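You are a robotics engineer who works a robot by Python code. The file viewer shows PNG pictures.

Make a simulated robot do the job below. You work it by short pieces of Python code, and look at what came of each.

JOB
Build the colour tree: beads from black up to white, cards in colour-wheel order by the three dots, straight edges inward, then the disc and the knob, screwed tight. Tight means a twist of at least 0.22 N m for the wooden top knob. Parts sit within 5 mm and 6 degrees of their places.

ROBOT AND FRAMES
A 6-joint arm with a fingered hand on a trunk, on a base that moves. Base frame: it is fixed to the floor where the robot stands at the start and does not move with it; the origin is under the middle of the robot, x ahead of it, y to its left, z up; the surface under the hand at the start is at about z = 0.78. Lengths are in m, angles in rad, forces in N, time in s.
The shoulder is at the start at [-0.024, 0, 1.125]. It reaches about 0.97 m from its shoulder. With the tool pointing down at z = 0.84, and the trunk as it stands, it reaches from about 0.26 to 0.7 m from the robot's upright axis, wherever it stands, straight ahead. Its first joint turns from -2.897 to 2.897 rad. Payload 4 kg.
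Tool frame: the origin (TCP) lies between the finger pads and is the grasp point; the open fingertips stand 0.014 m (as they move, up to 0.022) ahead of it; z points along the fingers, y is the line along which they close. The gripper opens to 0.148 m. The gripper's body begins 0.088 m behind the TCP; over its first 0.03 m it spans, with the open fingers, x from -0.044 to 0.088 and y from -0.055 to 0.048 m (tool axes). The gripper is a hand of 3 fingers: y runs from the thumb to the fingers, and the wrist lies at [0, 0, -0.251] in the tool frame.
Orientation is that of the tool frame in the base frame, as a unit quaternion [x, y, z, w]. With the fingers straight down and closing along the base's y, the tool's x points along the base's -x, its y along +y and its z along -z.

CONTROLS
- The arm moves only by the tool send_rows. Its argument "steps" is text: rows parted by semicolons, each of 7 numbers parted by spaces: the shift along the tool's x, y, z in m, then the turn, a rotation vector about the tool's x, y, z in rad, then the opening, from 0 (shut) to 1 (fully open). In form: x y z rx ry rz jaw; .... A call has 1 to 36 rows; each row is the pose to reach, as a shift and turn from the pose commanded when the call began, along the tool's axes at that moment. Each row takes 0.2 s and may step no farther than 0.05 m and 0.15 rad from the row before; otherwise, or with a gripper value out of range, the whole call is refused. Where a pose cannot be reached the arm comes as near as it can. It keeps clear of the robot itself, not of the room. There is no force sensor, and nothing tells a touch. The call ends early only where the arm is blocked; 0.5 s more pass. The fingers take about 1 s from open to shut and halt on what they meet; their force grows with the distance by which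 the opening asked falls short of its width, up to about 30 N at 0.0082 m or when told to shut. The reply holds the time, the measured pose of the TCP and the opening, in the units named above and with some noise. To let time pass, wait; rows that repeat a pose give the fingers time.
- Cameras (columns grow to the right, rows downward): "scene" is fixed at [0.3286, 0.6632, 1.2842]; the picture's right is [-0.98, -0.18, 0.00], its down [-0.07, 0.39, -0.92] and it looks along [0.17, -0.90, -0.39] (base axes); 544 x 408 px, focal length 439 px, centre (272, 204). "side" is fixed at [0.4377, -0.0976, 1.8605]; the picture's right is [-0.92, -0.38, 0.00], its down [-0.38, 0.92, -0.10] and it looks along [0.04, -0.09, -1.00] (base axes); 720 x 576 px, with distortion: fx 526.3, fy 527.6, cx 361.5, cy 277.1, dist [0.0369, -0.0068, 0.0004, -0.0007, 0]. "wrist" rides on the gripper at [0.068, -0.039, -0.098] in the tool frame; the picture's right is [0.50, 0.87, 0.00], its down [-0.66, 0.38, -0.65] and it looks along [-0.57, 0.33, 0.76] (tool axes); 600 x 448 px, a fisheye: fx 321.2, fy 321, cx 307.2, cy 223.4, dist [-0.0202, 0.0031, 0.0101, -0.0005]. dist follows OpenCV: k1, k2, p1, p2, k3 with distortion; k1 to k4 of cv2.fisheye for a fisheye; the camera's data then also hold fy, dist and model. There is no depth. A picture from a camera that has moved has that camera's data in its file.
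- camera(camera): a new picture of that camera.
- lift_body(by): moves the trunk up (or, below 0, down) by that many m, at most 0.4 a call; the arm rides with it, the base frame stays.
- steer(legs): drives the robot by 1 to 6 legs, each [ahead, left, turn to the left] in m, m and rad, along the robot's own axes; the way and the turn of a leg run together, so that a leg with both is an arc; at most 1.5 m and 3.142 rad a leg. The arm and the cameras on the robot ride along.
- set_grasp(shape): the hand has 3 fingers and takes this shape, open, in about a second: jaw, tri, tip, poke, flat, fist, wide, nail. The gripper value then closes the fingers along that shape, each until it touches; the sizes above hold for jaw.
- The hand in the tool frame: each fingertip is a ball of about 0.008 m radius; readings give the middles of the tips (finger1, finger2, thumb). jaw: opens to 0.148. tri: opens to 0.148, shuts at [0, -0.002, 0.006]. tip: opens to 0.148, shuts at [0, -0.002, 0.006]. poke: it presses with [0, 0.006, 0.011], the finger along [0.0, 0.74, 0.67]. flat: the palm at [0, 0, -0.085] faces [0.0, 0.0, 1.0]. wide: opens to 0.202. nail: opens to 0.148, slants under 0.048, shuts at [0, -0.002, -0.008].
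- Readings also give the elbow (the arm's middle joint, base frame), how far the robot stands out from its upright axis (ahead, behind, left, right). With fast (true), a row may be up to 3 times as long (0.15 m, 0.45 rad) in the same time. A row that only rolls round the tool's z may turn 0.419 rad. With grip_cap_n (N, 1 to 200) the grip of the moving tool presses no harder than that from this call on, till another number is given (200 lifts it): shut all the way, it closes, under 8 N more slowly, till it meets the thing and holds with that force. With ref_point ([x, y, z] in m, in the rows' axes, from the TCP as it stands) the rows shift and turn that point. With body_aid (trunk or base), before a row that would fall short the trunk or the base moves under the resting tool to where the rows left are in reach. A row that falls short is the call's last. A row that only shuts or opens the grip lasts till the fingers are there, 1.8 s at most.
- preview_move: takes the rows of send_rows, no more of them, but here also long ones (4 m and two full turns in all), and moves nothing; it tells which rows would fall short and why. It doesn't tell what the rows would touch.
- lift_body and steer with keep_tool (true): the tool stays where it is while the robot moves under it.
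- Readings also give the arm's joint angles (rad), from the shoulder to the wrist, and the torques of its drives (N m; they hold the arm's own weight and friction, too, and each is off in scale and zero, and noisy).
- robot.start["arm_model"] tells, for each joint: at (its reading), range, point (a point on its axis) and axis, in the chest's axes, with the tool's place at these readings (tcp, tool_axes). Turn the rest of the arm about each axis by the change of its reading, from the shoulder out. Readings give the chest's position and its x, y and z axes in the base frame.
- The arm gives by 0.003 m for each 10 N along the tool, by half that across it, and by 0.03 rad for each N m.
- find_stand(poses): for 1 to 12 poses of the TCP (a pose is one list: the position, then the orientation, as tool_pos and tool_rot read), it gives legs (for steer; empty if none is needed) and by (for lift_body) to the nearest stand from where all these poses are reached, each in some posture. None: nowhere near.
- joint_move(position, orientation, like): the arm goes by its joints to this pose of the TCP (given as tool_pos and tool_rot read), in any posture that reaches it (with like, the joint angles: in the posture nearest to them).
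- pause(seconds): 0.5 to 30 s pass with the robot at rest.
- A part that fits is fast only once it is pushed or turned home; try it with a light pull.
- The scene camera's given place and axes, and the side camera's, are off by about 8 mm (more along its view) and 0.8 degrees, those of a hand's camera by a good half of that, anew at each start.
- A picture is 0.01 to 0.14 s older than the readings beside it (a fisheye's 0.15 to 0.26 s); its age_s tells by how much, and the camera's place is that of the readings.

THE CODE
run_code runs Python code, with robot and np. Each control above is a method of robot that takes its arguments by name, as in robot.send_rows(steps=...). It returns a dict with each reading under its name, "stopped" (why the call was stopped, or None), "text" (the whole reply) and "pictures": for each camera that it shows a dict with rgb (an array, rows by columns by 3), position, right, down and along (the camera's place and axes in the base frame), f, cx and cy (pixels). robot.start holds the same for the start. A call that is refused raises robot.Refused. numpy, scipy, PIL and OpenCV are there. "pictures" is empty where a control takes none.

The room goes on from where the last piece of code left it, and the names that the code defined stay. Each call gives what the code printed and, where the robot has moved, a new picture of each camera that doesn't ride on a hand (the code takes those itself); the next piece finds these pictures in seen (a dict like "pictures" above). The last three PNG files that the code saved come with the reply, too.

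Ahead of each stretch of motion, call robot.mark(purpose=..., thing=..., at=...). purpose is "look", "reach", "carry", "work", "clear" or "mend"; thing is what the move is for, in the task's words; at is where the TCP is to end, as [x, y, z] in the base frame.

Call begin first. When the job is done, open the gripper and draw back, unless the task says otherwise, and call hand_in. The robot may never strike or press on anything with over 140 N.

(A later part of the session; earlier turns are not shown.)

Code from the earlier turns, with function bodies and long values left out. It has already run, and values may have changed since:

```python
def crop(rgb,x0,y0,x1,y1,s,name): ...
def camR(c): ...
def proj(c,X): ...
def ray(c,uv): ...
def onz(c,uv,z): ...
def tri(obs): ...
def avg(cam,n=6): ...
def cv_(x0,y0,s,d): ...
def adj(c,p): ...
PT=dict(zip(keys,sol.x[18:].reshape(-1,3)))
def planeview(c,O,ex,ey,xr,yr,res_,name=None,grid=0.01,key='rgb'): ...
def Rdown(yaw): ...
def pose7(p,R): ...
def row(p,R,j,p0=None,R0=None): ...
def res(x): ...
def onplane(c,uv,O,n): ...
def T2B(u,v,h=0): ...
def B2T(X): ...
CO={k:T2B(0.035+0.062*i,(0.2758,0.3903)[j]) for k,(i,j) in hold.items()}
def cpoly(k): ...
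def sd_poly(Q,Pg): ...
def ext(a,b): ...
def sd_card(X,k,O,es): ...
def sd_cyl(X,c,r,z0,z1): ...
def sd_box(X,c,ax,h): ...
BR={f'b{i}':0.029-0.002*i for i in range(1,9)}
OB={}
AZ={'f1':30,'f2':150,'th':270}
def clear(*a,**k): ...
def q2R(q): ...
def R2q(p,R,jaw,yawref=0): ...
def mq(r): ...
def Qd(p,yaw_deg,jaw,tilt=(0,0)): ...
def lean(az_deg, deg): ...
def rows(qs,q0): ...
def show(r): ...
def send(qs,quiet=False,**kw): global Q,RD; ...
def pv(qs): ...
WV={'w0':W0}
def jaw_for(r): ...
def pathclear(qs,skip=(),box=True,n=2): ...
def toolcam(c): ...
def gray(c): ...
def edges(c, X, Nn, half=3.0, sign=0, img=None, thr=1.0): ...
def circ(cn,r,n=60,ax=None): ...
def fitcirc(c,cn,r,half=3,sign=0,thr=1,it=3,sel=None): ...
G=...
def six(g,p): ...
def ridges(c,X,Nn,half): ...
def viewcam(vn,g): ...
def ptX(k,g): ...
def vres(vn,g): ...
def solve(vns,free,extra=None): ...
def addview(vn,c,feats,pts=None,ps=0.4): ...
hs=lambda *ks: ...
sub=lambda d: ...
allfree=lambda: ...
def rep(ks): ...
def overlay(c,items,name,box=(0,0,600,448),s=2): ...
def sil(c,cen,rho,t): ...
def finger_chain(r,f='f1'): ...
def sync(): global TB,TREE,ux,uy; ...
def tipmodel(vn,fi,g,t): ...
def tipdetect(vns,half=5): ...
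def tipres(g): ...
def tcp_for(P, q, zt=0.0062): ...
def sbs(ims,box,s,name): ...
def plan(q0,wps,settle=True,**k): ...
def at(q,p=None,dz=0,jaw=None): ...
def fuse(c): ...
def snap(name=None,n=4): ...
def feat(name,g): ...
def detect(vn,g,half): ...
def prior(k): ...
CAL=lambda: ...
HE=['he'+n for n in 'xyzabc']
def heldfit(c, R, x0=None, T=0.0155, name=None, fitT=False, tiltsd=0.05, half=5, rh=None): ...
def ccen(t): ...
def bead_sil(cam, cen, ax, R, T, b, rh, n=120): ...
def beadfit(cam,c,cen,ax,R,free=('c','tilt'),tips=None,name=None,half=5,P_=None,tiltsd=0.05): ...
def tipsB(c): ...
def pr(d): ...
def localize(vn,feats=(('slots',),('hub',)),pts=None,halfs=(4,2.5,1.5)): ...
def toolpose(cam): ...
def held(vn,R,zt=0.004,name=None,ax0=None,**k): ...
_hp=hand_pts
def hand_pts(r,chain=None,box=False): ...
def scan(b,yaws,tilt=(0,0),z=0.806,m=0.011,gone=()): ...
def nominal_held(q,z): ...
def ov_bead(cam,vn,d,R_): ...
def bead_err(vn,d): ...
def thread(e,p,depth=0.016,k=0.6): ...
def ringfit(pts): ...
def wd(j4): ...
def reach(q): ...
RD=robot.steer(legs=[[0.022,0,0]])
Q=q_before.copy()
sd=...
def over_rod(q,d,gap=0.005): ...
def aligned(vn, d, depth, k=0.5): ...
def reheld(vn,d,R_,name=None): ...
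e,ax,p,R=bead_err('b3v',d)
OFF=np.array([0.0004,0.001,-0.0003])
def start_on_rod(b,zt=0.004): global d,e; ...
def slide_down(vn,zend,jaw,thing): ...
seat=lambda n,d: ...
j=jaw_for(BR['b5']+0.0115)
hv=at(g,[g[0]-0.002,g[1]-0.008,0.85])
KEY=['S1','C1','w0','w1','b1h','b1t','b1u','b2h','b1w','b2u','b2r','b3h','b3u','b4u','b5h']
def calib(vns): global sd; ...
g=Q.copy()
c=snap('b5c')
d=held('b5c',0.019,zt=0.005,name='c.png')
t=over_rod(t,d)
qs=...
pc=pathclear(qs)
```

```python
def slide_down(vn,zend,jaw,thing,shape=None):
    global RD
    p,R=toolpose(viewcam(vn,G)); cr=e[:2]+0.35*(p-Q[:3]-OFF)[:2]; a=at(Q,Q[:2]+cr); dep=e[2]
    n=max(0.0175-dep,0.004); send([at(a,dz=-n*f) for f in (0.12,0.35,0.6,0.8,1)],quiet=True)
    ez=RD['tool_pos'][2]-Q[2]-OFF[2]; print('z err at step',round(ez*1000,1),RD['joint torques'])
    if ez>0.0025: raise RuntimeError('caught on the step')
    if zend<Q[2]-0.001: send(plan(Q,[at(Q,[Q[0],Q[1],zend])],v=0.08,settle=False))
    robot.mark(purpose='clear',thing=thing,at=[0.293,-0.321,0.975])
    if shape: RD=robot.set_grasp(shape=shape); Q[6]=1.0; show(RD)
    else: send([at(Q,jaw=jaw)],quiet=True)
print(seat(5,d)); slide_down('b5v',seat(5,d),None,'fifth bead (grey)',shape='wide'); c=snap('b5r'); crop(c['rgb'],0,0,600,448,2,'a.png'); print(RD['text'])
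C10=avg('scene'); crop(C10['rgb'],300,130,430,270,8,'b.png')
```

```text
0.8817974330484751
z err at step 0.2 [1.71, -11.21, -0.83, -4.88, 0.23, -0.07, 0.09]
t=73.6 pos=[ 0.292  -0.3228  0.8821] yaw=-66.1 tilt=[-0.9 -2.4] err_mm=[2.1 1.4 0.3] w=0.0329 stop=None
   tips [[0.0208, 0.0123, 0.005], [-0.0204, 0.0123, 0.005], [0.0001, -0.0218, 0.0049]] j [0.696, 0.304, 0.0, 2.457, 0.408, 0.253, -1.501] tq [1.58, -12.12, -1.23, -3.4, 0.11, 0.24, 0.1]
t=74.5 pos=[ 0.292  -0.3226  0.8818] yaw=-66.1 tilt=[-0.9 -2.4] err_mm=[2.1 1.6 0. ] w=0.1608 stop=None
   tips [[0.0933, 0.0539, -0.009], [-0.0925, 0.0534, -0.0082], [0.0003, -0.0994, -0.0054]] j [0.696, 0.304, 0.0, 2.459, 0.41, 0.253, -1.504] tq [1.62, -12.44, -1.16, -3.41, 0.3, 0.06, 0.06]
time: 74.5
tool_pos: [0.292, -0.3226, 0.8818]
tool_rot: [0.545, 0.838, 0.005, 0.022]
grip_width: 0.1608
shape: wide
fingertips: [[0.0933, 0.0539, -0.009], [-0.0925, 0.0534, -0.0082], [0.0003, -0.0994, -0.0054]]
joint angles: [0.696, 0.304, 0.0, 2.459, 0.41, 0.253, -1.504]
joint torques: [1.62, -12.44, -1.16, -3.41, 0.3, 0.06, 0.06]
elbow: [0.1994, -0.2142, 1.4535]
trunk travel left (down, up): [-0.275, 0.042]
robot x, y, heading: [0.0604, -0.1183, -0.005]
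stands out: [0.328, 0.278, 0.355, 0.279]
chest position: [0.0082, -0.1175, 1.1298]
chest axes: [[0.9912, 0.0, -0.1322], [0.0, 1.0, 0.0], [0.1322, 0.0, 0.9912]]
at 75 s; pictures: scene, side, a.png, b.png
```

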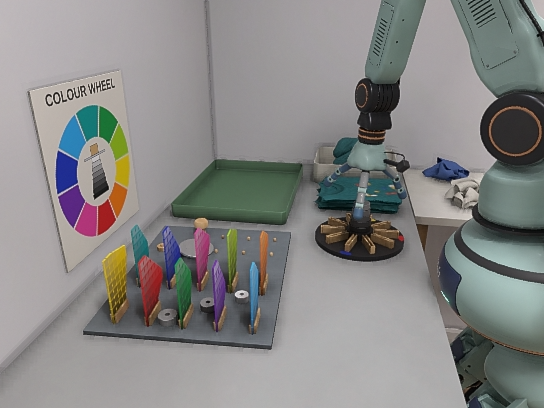

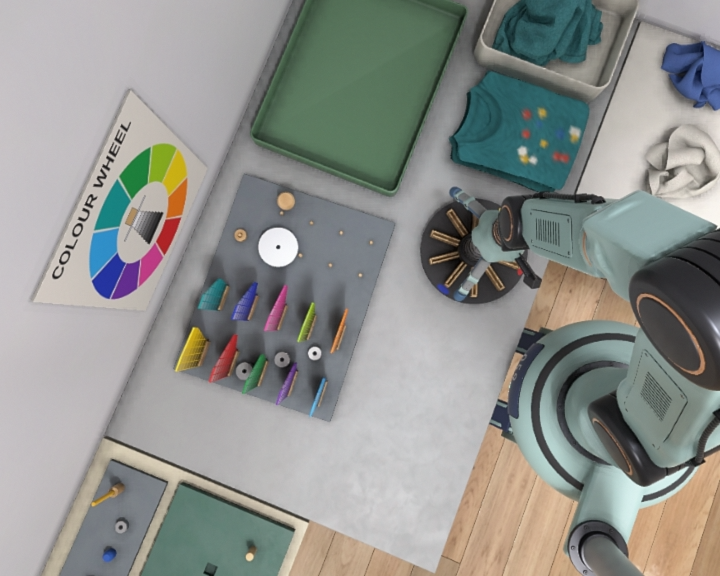

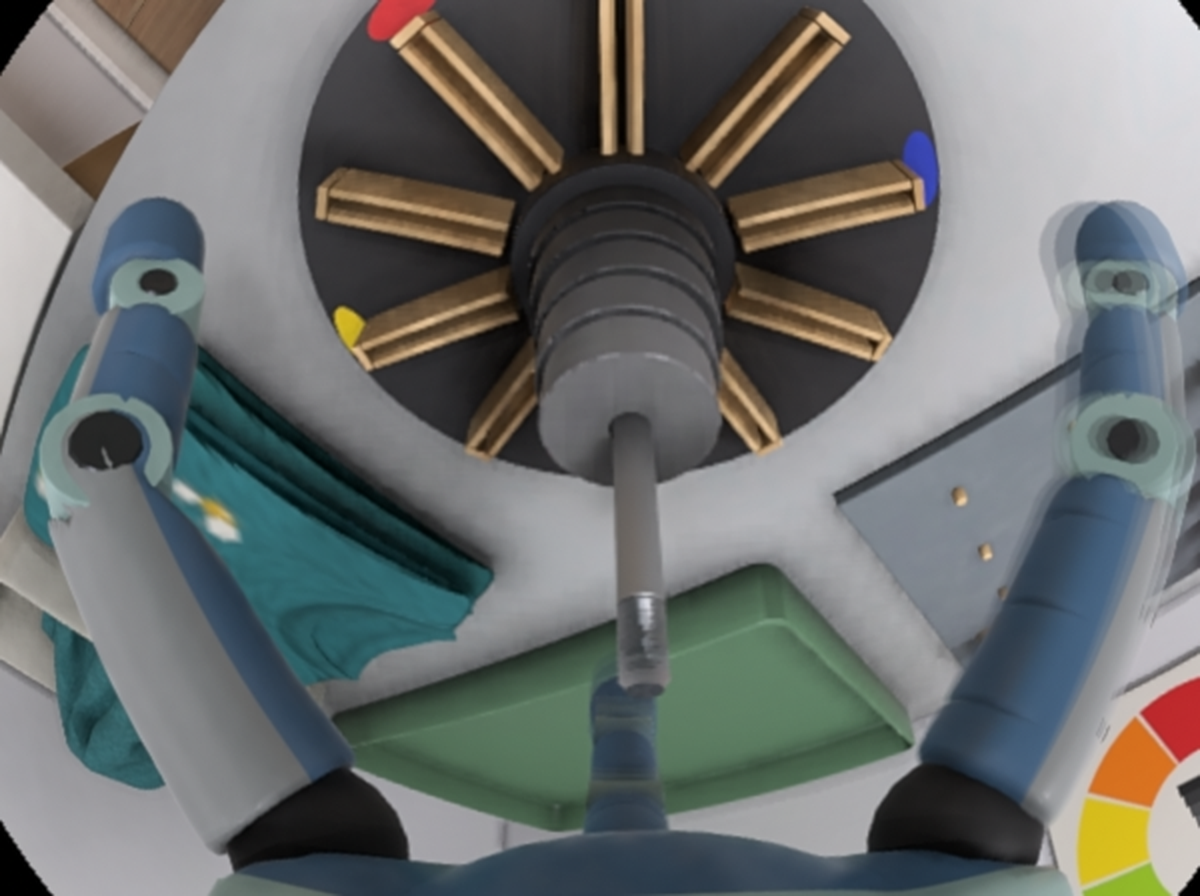

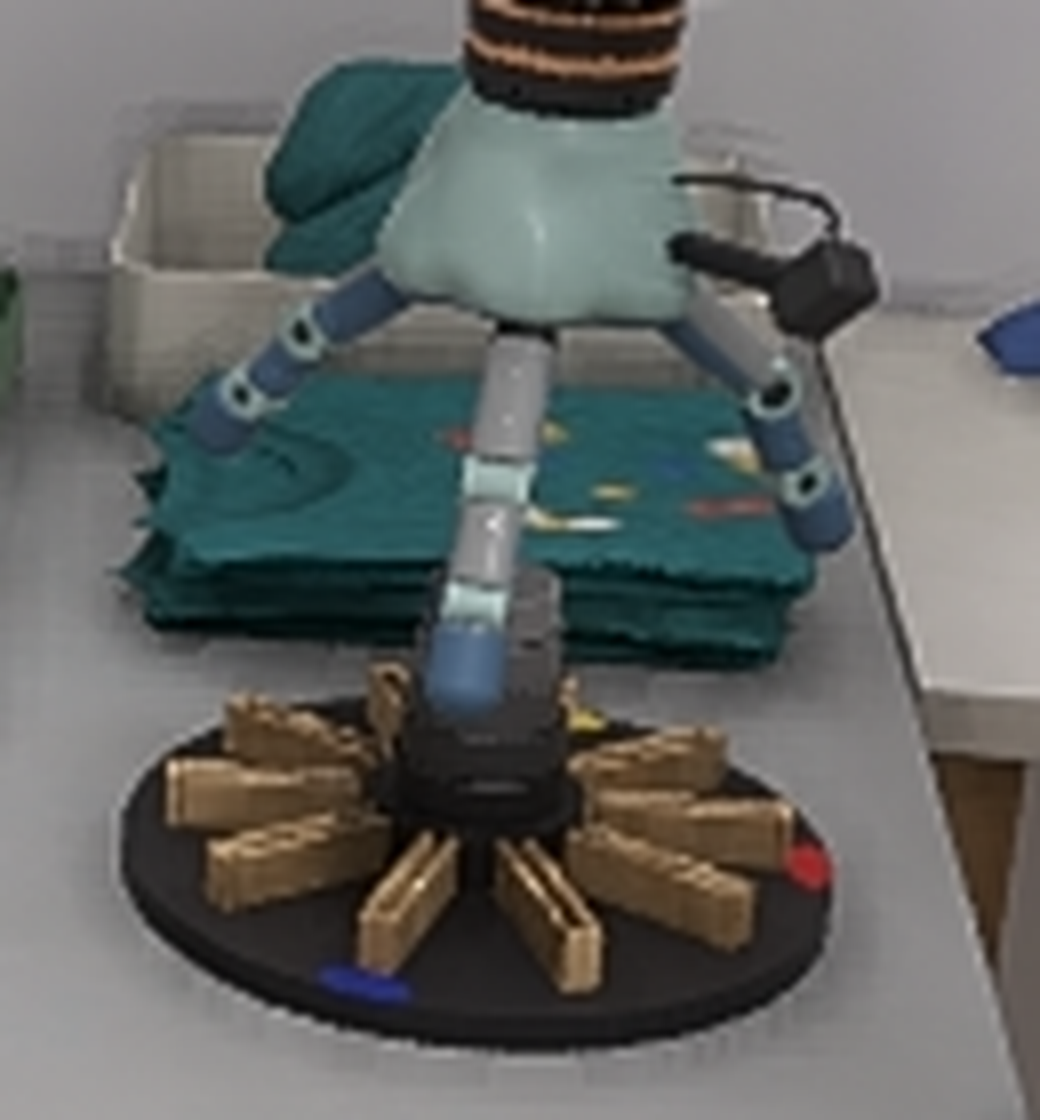

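```python
def finger_chain(r,f='f1'):
    rs=[0.008,0.043,0.082,0.11]
    if f=='th': j2=[(0.046,-0.040),(0.058,-0.045),(0.062,-0.047),(0.074,-0.055)]; j3=[(0.022,-0.014),(0.0455,-0.017),(0.073,-0.018),(0.095,-0.031)]
    else: j2=[(0.052,-0.043),(0.061,-0.047),(0.065,-0.049),(0.074,-0.055)]; j3=[(0.029,-0.010),(0.055,-0.017),(0.076,-0.019),(0.095,-0.031)]
    it=lambda a:[np.interp(r,rs,np.array(a)[:,i]) for i in (0,1)]
    return np.array([(0.036,-0.088),it(j2),it(j3),(r,np.interp(r,rs,[0.0062,0.0062,0.0062,-0.012]))])
def hand_pts(r,chain=None,box=False):
    Pn,Rr,L=_hp(r,chain,False); Rr=np.where(Rr==0.0085,0.0105,Rr); ex=[];el=[]; zt=finger_chain(r)[3,1]
    for f,az in AZ.items():
        e=np.array([np.cos(np.radians(az)),np.sin(np.radians(az)),0]); ex.append(e*(r+0.002)+[0,0,zt+0.0025]); el.append(f)
    return np.vstack([Pn,ex]),np.r_[Rr,[0.008]*3],np.r_[L,el]
SPAN=0.101
def pathclear(qs,skip=(),box=False,n=2,q0=None):
    out=[]
    for a,b in zip(np.vstack([Q if q0 is None else q0,qs[:-1]]),qs):
        for t in (0.33,0.66,1):
            q=a*(1-t)+b*t; out+=clear(q[:3],q2R(q),0.008+SPAN*q[6],skip=skip,n=n)
    best={}
    for d,o,l in sorted(out): best.setdefault(o,(d,o,l))
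    return list(best.values())[:4]
th=np.arctan2(*(CO['yellow']-CO['sky'])[[1,0]]); ux=np.array([np.cos(th),np.sin(th),0]); uy=np.array([-ux[1],ux[0],0]); print(np.degrees(th))
for k in ('b6','b7','b8'): print(k,PT[k],B2T(PT[k]))
print({k:B2T(v).round(4).tolist() for k,v in CO.items()}, B2T(ptX('C',G)))
YL=np.degrees(th)-120
u6,v6,_=B2T(PT['b6']); vS=B2T(CO['green'])[1]
hv=Qd([*T2B(u6,vS+0.058)[:2],0.85],YL,1.0)
qs=plan(Q,[Qd([Q[0]+0.005,Q[1]+0.01,0.975],-70,1),at(hv,[0.55,0.06,0.975]),at(hv,dz=0.11),hv],vs=[0.21,0.21,0.21,0.12],blend=[0.04,0.05,0.04]); pc=pathclear(qs); print(len(qs),pc,pv(qs),reach(hv))
```

```text
3.883260796188402
b6 [0.6274 0.0727 0.8023] [0.191  0.3758 0.0154]
b7 [0.568  0.0237 0.8023] [0.1285 0.3309 0.0154]
b8 [ 0.5125 -0.0114  0.8023] [0.0708 0.2996 0.0154]
{'orange': [0.0352, 0.2777, 0.0], 'lime': [0.0977, 0.2777, 0.0], 'pink': [0.1601, 0.2777, 0.0], 'blue': [0.2225, 0.2777, 0.0], 'teal': [0.2849, 0.2777, 0.0], 'sky': [0.0352, 0.3929, 0.0], 'purple': [0.0977, 0.3929, 0.0], 'green': [0.1601, 0.3929, 0.0], 'red': [0.2225, 0.3929, 0.0], 'yellow': [0.2849, 0.3929, 0.0]} [-0.0003  0.417  -0.0002]
23 [(19.0, 'green', 'f2'), (19.5, 'red', 'f2'), (33.0, 'rod', 'palm'), (55.2, 'pink', 'f2')] every row is in reach 0.6421282631929283
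at 75 s; pictures: scene, side
```

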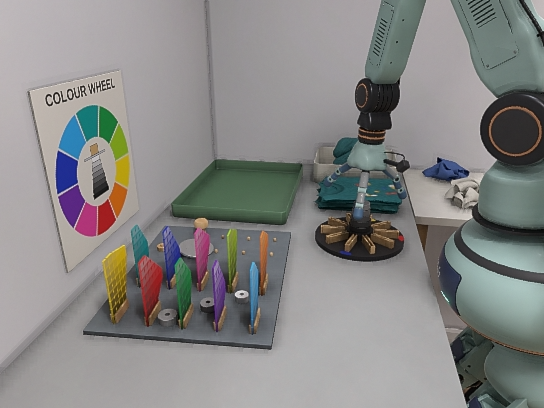

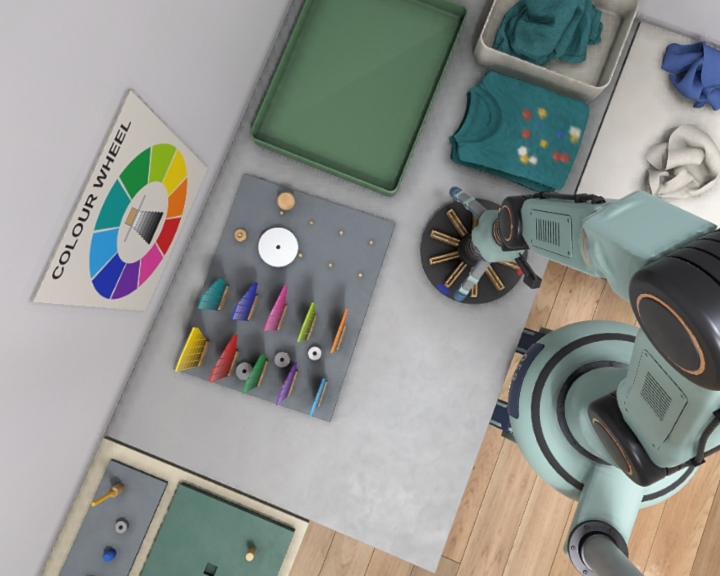

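```python
robot.mark(purpose='reach',thing='sixth bead (light grey)',at=[*hv[:2],0.79])
send(qs); c=snap('b6h'); crop(c['rgb'],0,0,600,448,2,'a.png'); C11=avg('scene'); crop(C11['rgb'],70,170,290,370,5,'b.png')
```

```text
t=79.5 pos=[0.6241 0.1474 0.8475] yaw=-116.2 tilt=[-0.2  0. ] err_mm=[ 1.8 -0.3 -2.5] w=0.2018 stop=None
   tips [[0.0966, 0.0549, -0.0119], [-0.0951, 0.0551, -0.0119], [0.0002, -0.1088, -0.0138]] j [-0.428, 0.939, 0.0, 1.155, -0.072, 0.929, 0.925] tq [-0.64, -24.47, -1.1, -7.02, 0.29, 0.03, 0.08]
at 80 s; pictures: scene, side, a.png, b.png
```

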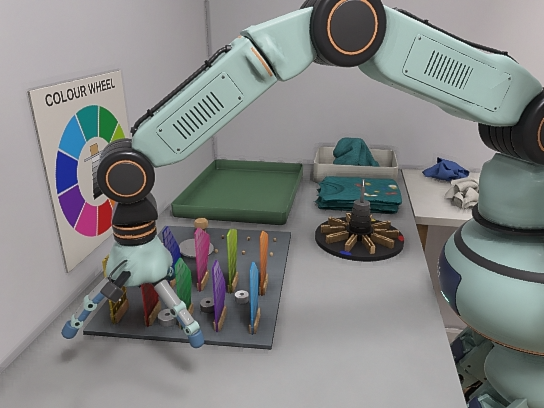

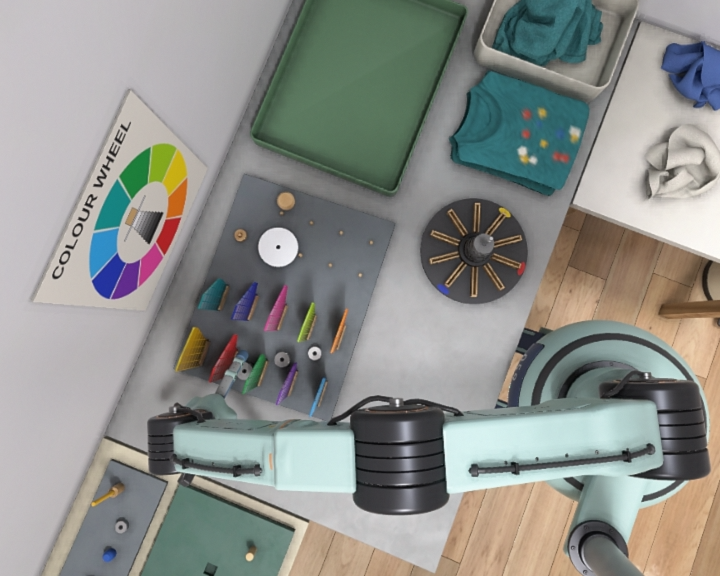

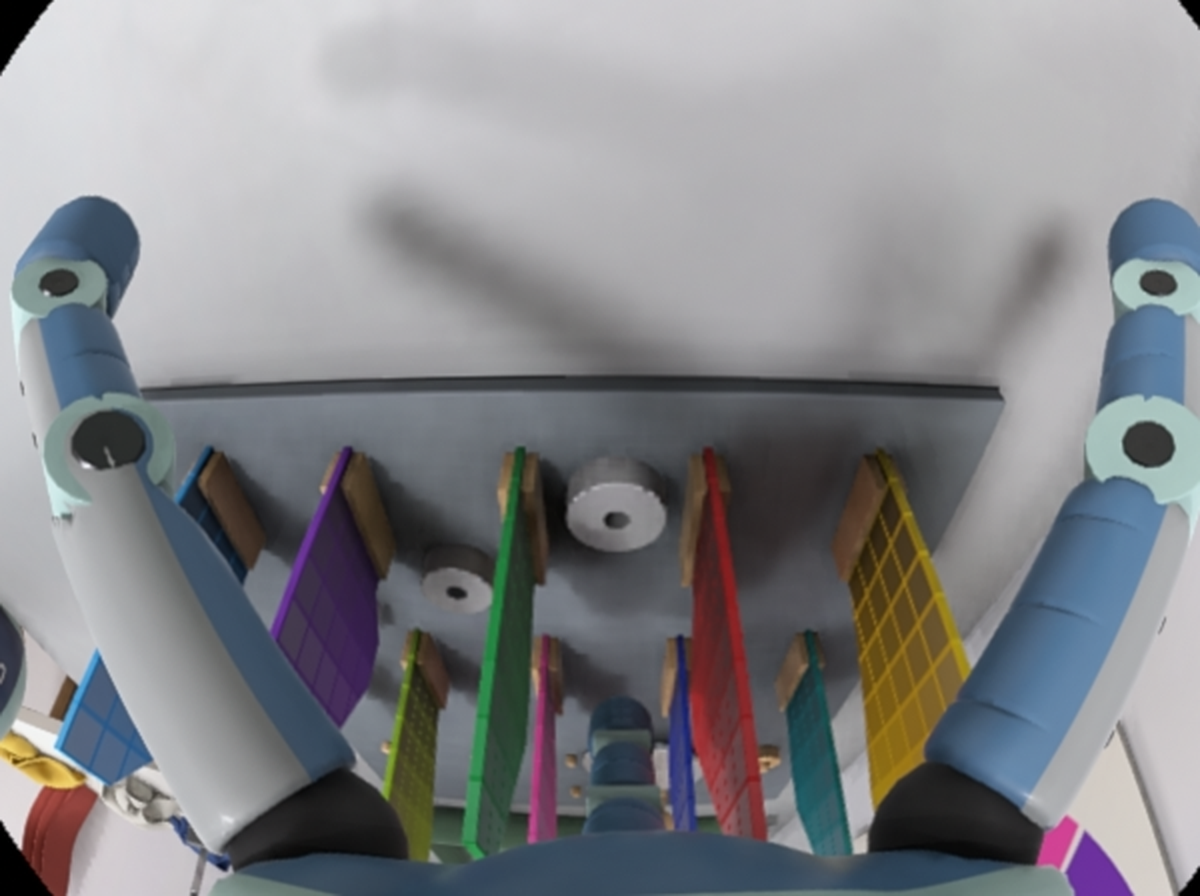

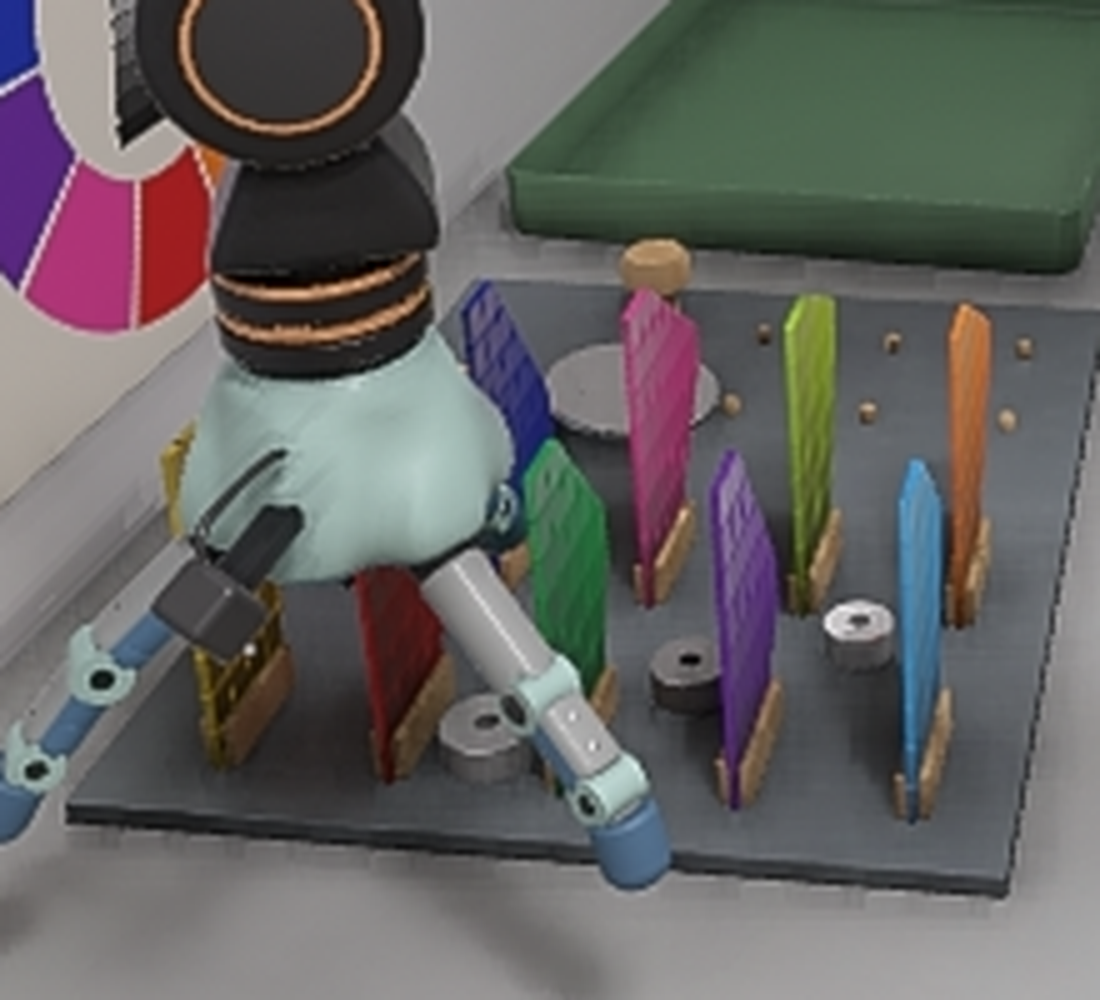

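```python
addview('b6h',WV['b6h'],hs('b6','b7'),cv_(0,0,2,dict(b6=(617,520),b7=(456,593))))
KEY.append('b6h')
for half in (2.5,1.2): detect('b6h',G,half); calib(KEY)
rep(['tx','ty','zb','zrod','b6x','b6y','b7x','b7y','b8x','b8y']+HE); print((six(G,'b6h_')*1000).round(1))
sync(); [OB.pop(k,None) for k in ('b1','b2','b3','b4','b5')]
cam=viewcam('b6h',G); d=beadfit(cam,WV['b6h'],ptX('b6',G),[0,0,-1],BR['b6'],free=('R','T')); pr(d)
ZT=G['zb']-0.0145
crop(WV['b6h']['rgb'],230,175,390,295,8,'a.png')
im=planeview(cam,T2B(0,0,0)*[1,1,0]+[0,0,ZT],ux,uy,(0.02,0.335),(0.26,0.44),0.00025,'b.png')
print(B2T(PT['b6']),B2T(PT['b7']),toolpose(cam)[0],B2T(toolpose(cam)[0]))
```

```text
tx=292.68±0.29 ty=-322.49±0.30 zb=802.41±2.19 zrod=937.73±2.22 b6x=627.74±0.50 b6y=71.42±0.58 b7x=567.91±0.50 b7y=22.83±0.60 b8x=512.57±0.72 b8y=-11.94±0.83 hex=-2.79±0.35 hey=-0.44±1.46 hez=-4.99±1.63 hea=-5.16±0.95 heb=5.34±0.92 hec=-1.20±0.91
[-0.2  0.5 -0.5  1.5  0.1 -0.4]
scale 1.0047574992438066 rot 0.13951477499447776 dz 0.0004086996401440057
{'c': array([627.71,  70.81, 802.41]), 'ax': array([   -0.,    -0., -1000.]), 'T': np.float64(14.04), 'b': np.float64(0.5), 'rh': np.float64(4.22), 'R': np.float64(17.03), 'res': 0.5, 'n': 141}
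[0.1913 0.3744 0.0154] [0.1283 0.33   0.0154] [0.624  0.1481 0.8466] [0.1928 0.4512 0.0596]
at 80 s; pictures: a.png, b.png
```

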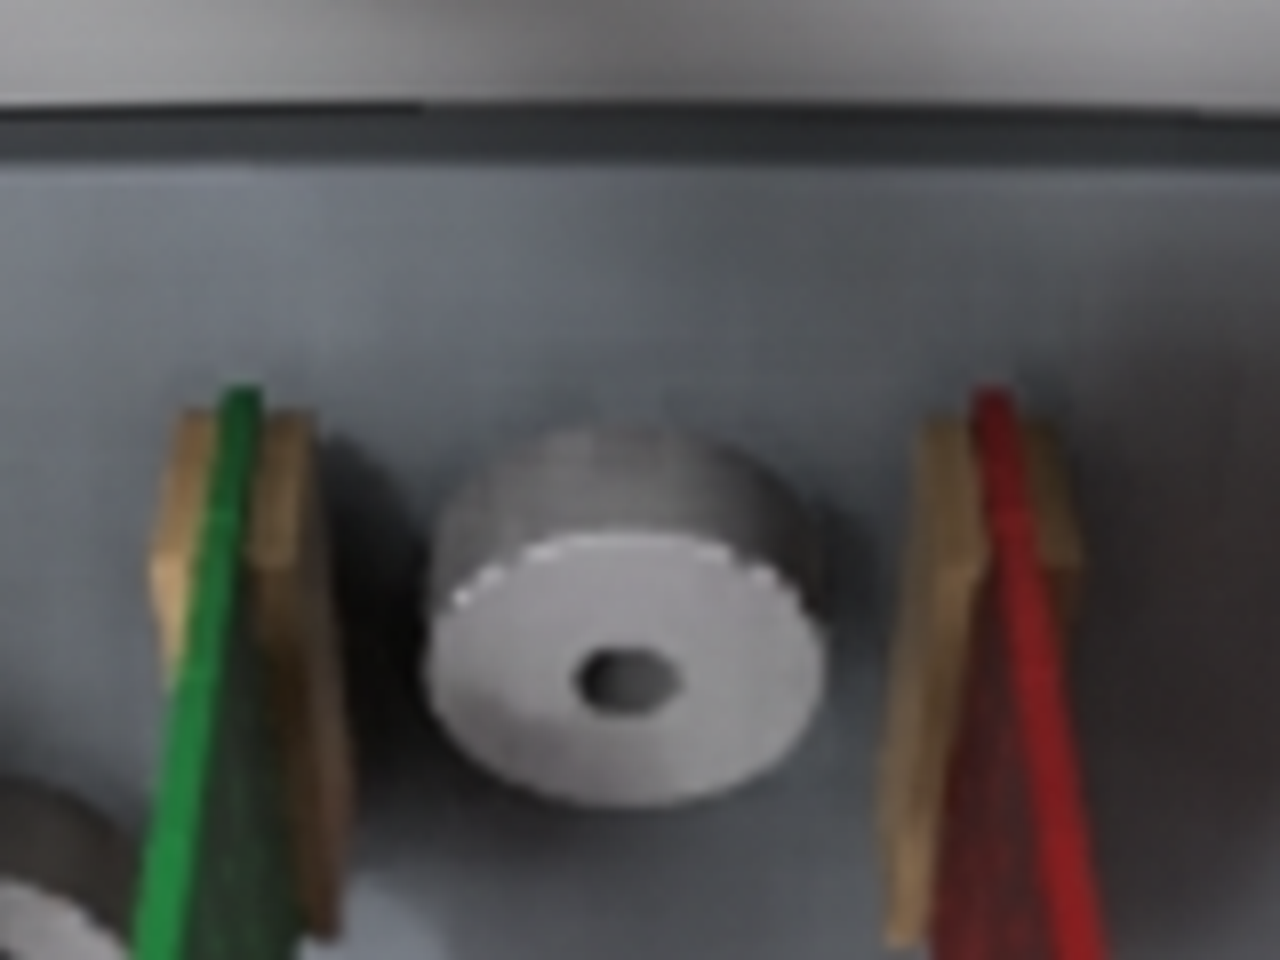

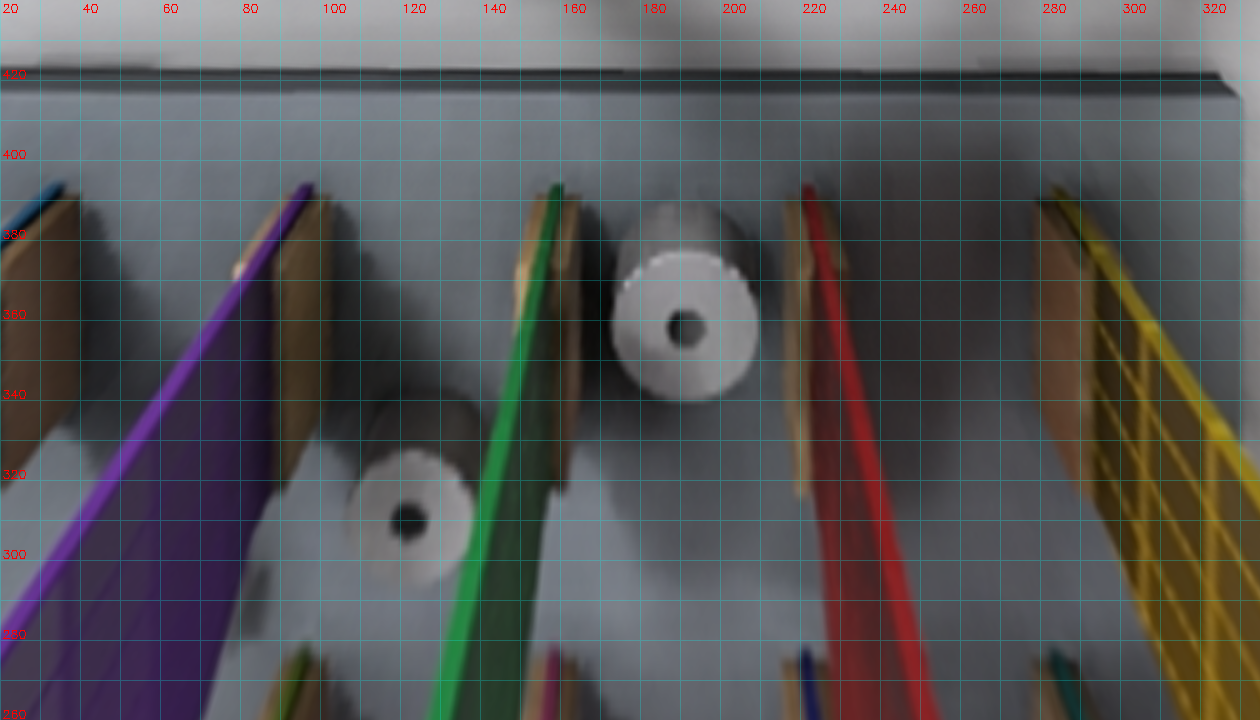

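```python
def ztip(r): return min(0.0062,-0.088+np.sqrt(0.106**2-(max(r,0.036)-0.036)**2))
def jw(r): return min(1.0,(r-0.008)/0.102)
SPAN=0.102
def rk(u,v,r,h,off=(0,0,0),yaw=None): # hand pose with the fingertips' lowest point h above the tray
    p=T2B(u,v); p[2]=ZT+h+0.0105+ztip(r); return Qd(p-np.array(off),YL if yaw is None else yaw,jw(r))
off=np.array([0.0012,0.0004,-0.0015]); u6=0.1913
q1=rk(u6,0.4478,0.11,0.0025,off)
qs=plan(Q,[at(q1,dz=0.03),q1],vs=[0.08,0.05],blend=0.015,settle=False)
rs=np.linspace(0.11,0.082,7)[1:]; qs2=np.array([rk(u6,0.4478+0.0107*(i+1)/6,r,0.003,off) for i,r in enumerate(rs)]); qs2=np.vstack([qs2,qs2[-1]])
print(pathclear(qs),pathclear(qs2,skip=['b6'],q0=q1),pv(np.vstack([qs,qs2])))
send(qs); c=snap('b6a'); crop(c['rgb'],150,180,470,448,4,'a.png')
```

```text
[(5.1, 'b6', 'f2'), (13.5, 'green', 'palm'), (14.5, 'red', 'palm')] [(13.5, 'h_green', 'f2'), (14.0, 'green', 'palm'), (15.8, 'h_red', 'f2')] every row is in reach
t=81.2 pos=[0.6221 0.1447 0.7892] yaw=-116.2 tilt=[-0.2  0. ] err_mm=[ 0.5  0.5 -1.1] w=0.2018 stop=None
   tips [[0.0966, 0.0549, -0.0119], [-0.0951, 0.0551, -0.0119], [0.0002, -0.1088, -0.0138]] j [-0.419, 1.035, 0.0, 1.145, -0.075, 0.843, 0.922] tq [-0.26, -23.72, -0.78, -6.95, 0.24, 0.23, 0.03]
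at 81 s; pictures: scene, side, a.png
```

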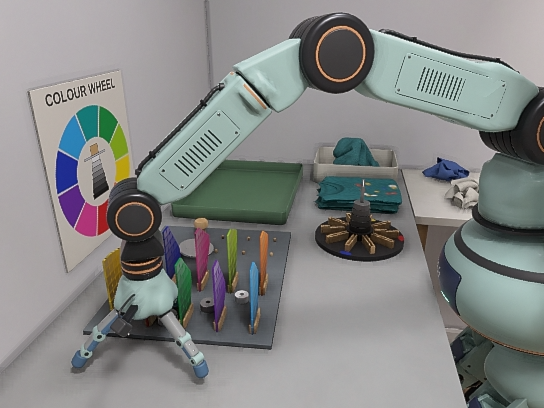

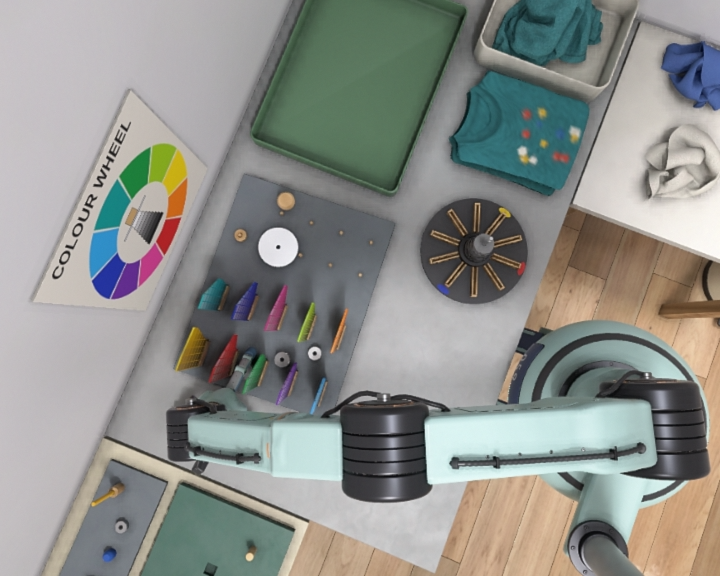

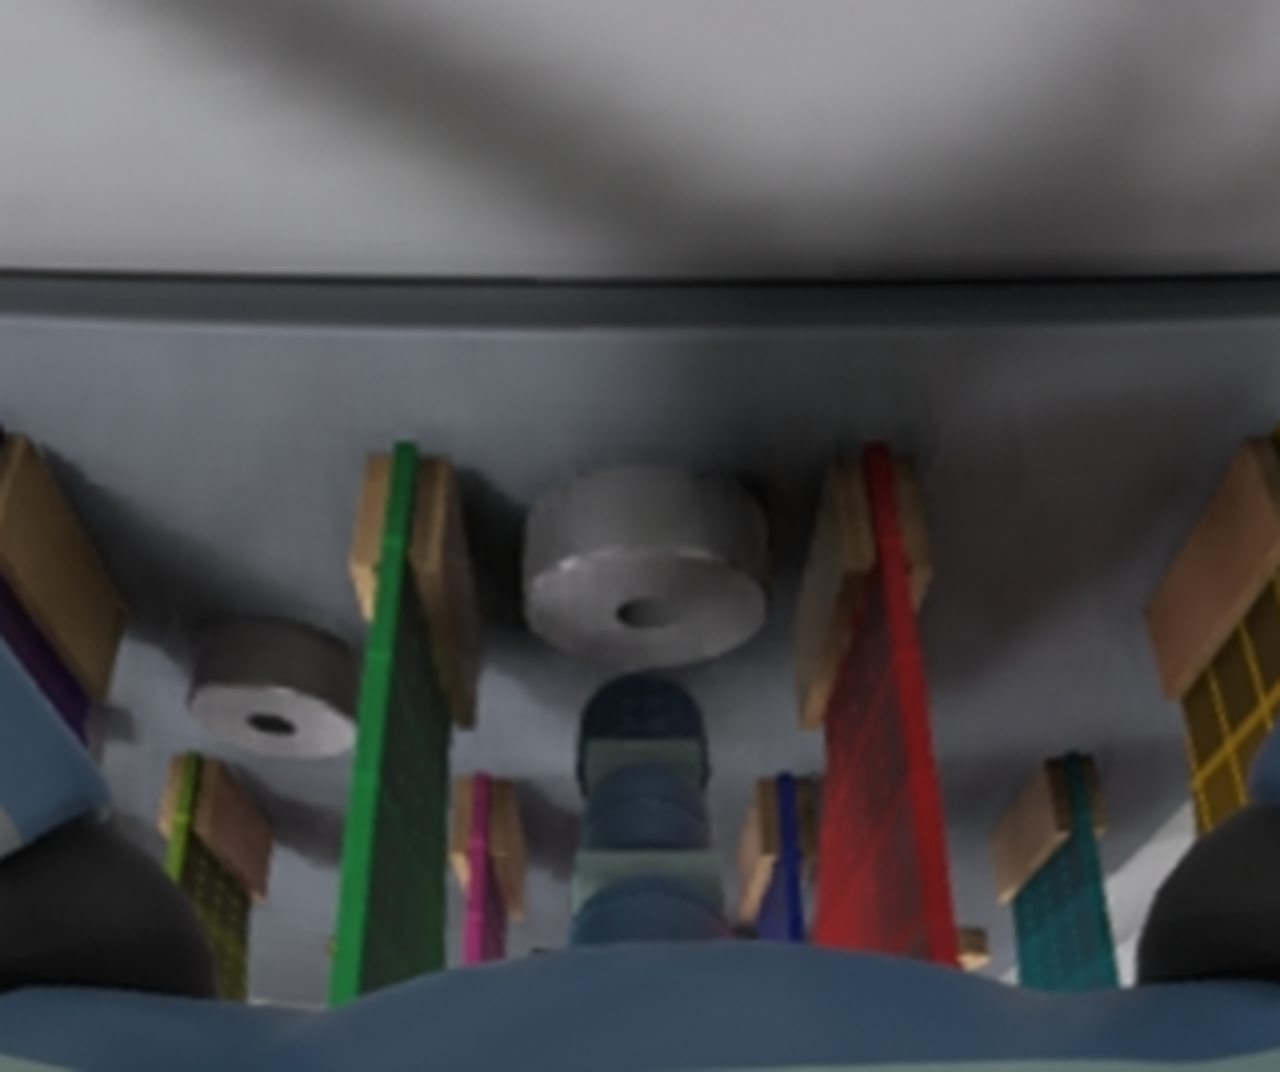

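```python
robot.mark(purpose='work',thing='sixth bead (light grey): draw it out from between the cards',at=[*T2B(u6,0.4585)[:2],0.80])
off=np.array([0.0005,0.0004,-0.0011])
qs2=np.array([rk(u6,0.4478+0.0107*(i+1)/6,r,0.003,off) for i,r in enumerate(rs)]); qs2=np.vstack([qs2,qs2[-1]])
send(qs2); c=snap('b6b'); crop(c['rgb'],150,150,470,418,4,'a.png')
def nowcam(vn): return adj(WV[vn],six(G,'he'))
print([B2T(t).round(4) for t in tipsB(c)])
```

```text
t=83.1 pos=[0.6229 0.1552 0.807 ] yaw=-116.2 tilt=[-0.2  0. ] err_mm=[ 1.3  0.3 -1.7] w=0.1479 stop=None
   tips [[0.0692, 0.0397, 0.008], [-0.0694, 0.0402, 0.0067], [-0.0005, -0.0832, 0.0063]] j [-0.435, 1.016, 0.0, 1.126, -0.075, 0.881, 0.935] tq [-0.74, -24.55, -0.81, -7.1, 0.25, 0.02, 0.05]
[array([0.2612, 0.4983, 0.0118]), array([0.192 , 0.3781, 0.0135]), array([0.1199, 0.4997, 0.0136])]
at 83 s; pictures: scene, side, a.png
```

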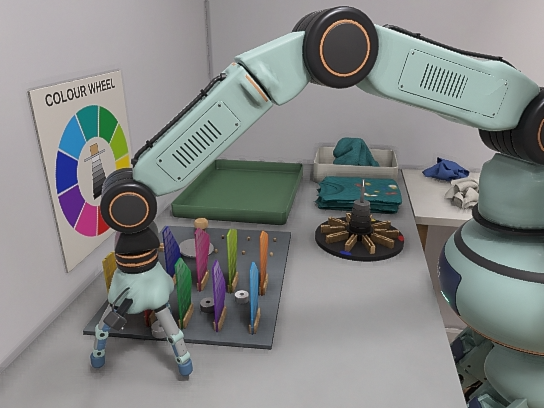

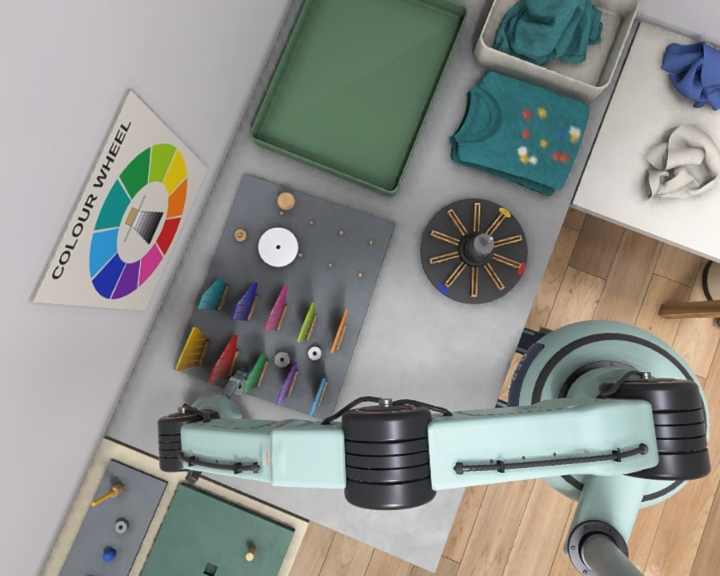

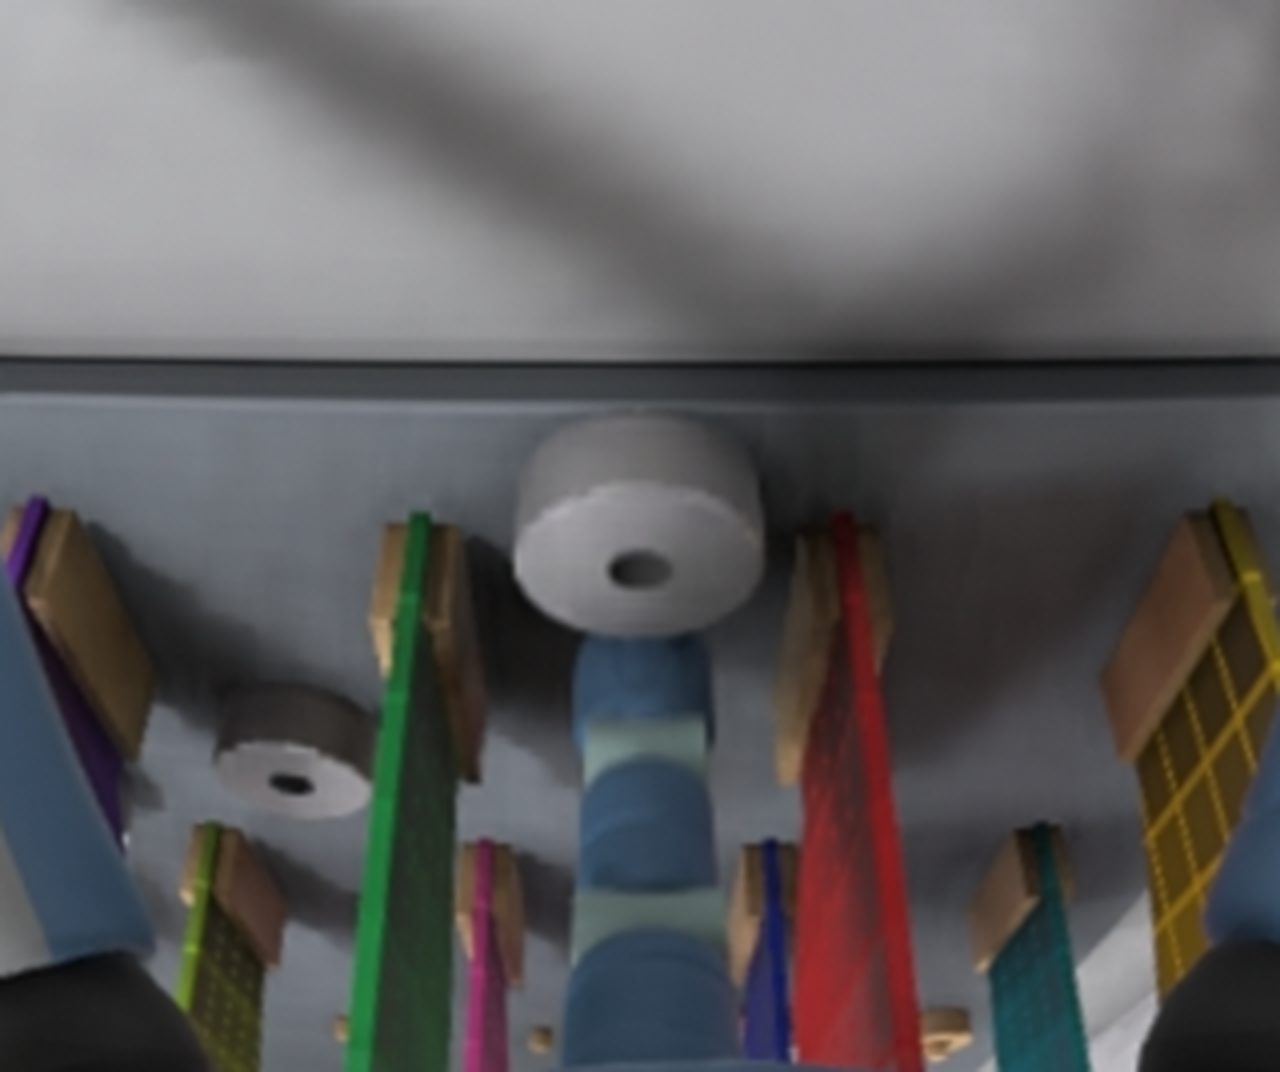

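```python
off=np.array([0.0011,0.0004,-0.0015]); VE=0.4165
def rake_off(u,vax,r0,r1,off,n):
    rs=np.linspace(r0,r1,n+1)[1:]; out=[]
    for r in rs:
        vm=vax-r; h=np.interp(vm-VE,[0.002,0.013],[0.0025,-0.0055]); out.append(rk(u,vax,r,h,off))
    return np.array(out)
qs=rake_off(u6-0.0003,0.4595,0.082,0.029,off,11); qs=np.vstack([qs,qs[-1]])
send(qs); c=snap('b6d'); crop(c['rgb'],150,110,470,378,4,'a.png'); print([B2T(t).round(4) for t in tipsB(c)])
```

```text
t=88.9 pos=[0.6221 0.1557 0.7976] yaw=-116.2 tilt=[-0.2  0. ] err_mm=[ 1.5 -0.2 -3. ] w=0.0439 stop=None
   tips [[0.0216, 0.0125, 0.0027], [-0.0224, 0.013, 0.0031], [0.0004, -0.0237, 0.0048]] j [-0.436, 1.03, 0.0, 1.126, -0.077, 0.869, 0.941] tq [-0.83, -24.33, -1.02, -6.26, 0.33, -0.01, 0.0]
[array([0.213 , 0.4713, 0.0078]), array([0.1913, 0.433 , 0.0076]), array([0.171 , 0.4711, 0.0058])]
at 89 s; pictures: scene, side, a.png
```

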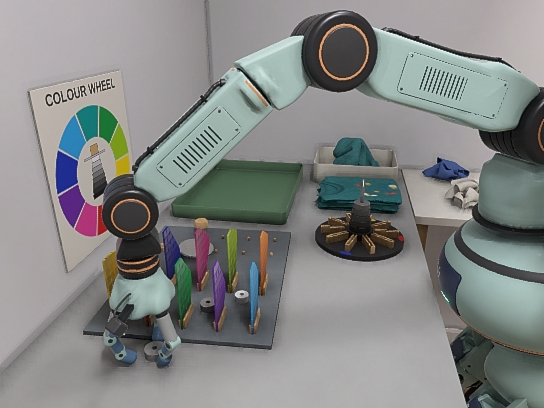

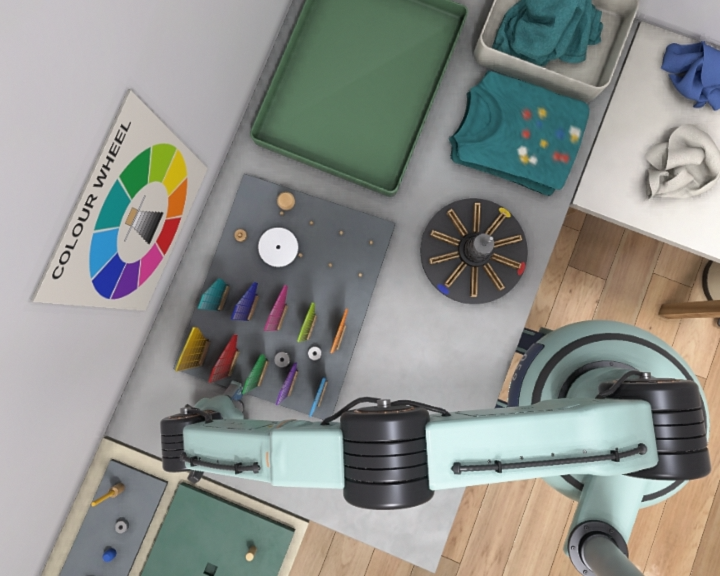

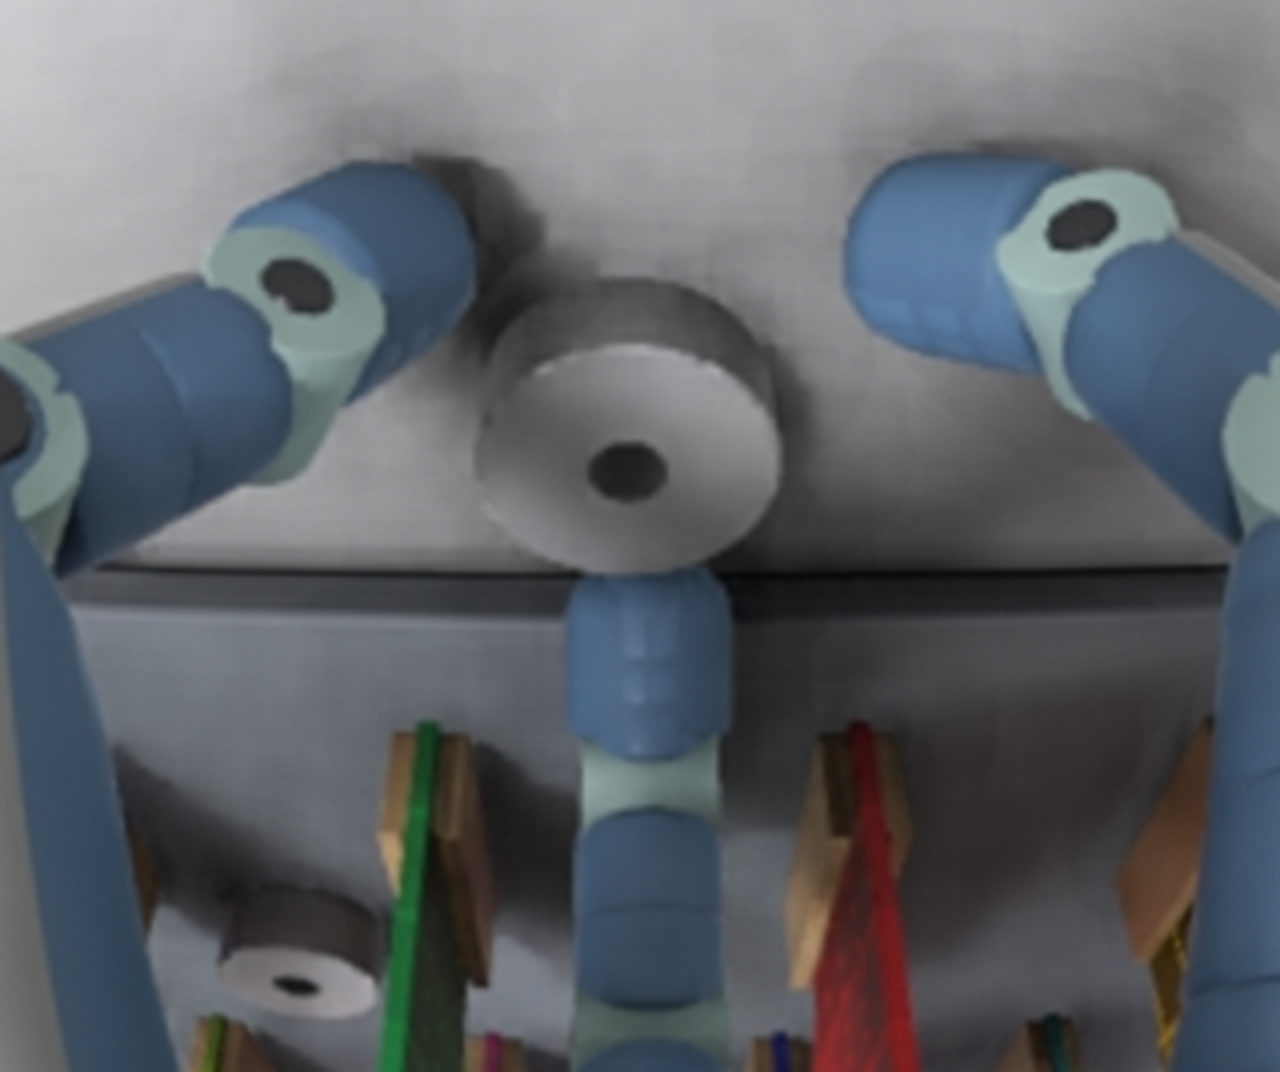

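```python
cam=nowcam('b6d'); X=onz(cam,[np.array([627,471])/4+[149.5,109.5]],0.794)[0]; d=beadfit(cam,WV['b6d'],X,[0,0,-1],0.017,free=('c',),tips=tipsB(WV['b6d'])); pr(d); print(B2T(d['c']),B2T(np.array(RD['tool_pos'])))
robot.mark(purpose='reach',thing='sixth bead (light grey)',at=[*Q[:2],0.797])
q=at(Q,[Q[0]-0.0008,Q[1]-0.002],dz=-0.0008); send([q,at(q,jaw=0)],grip_cap_n=10); c=snap('b6c'); d=held('b6c',0.017,zt=0.002,name='a.png')
```

```text
{'c': array([620.23, 144.1 , 794.58]), 'ax': array([   -0.,    -0., -1000.]), 'T': np.float64(13.9), 'b': np.float64(0.5), 'rh': np.float64(4.22), 'R': np.float64(16.8), 'res': 0.53, 'n': 100}
[0.1887 0.4475 0.0076] [0.1914 0.4589 0.0106]
t=90.5 pos=[0.6205 0.1537 0.798 ] yaw=-116.2 tilt=[-0.2  0. ] err_mm=[ 0.7 -0.2 -1.8] w=0.032 stop=None
   tips [[0.0165, 0.0101, 0.0046], [-0.0205, 0.0123, 0.0048], [0.0003, -0.022, 0.0057]] j [-0.435, 1.026, 0.0, 1.134, -0.075, 0.862, 0.937] tq [-0.74, -24.5, -0.68, -6.7, 0.19, 0.0, 0.06]
{'c': array([-2.38,  0.01,  1.64]), 'ax': array([ 15.94,  11.22, 999.81]), 'T': np.float64(13.9), 'b': np.float64(0.5), 'rh': np.float64(4.22), 'R': np.float64(16.8), 'res': 0.48, 'n': 88}
  tips centre (array([-0.0027, -0.0004]), np.float64(0.021850457888742892))
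at 91 s; pictures: scene, side, a.png
```

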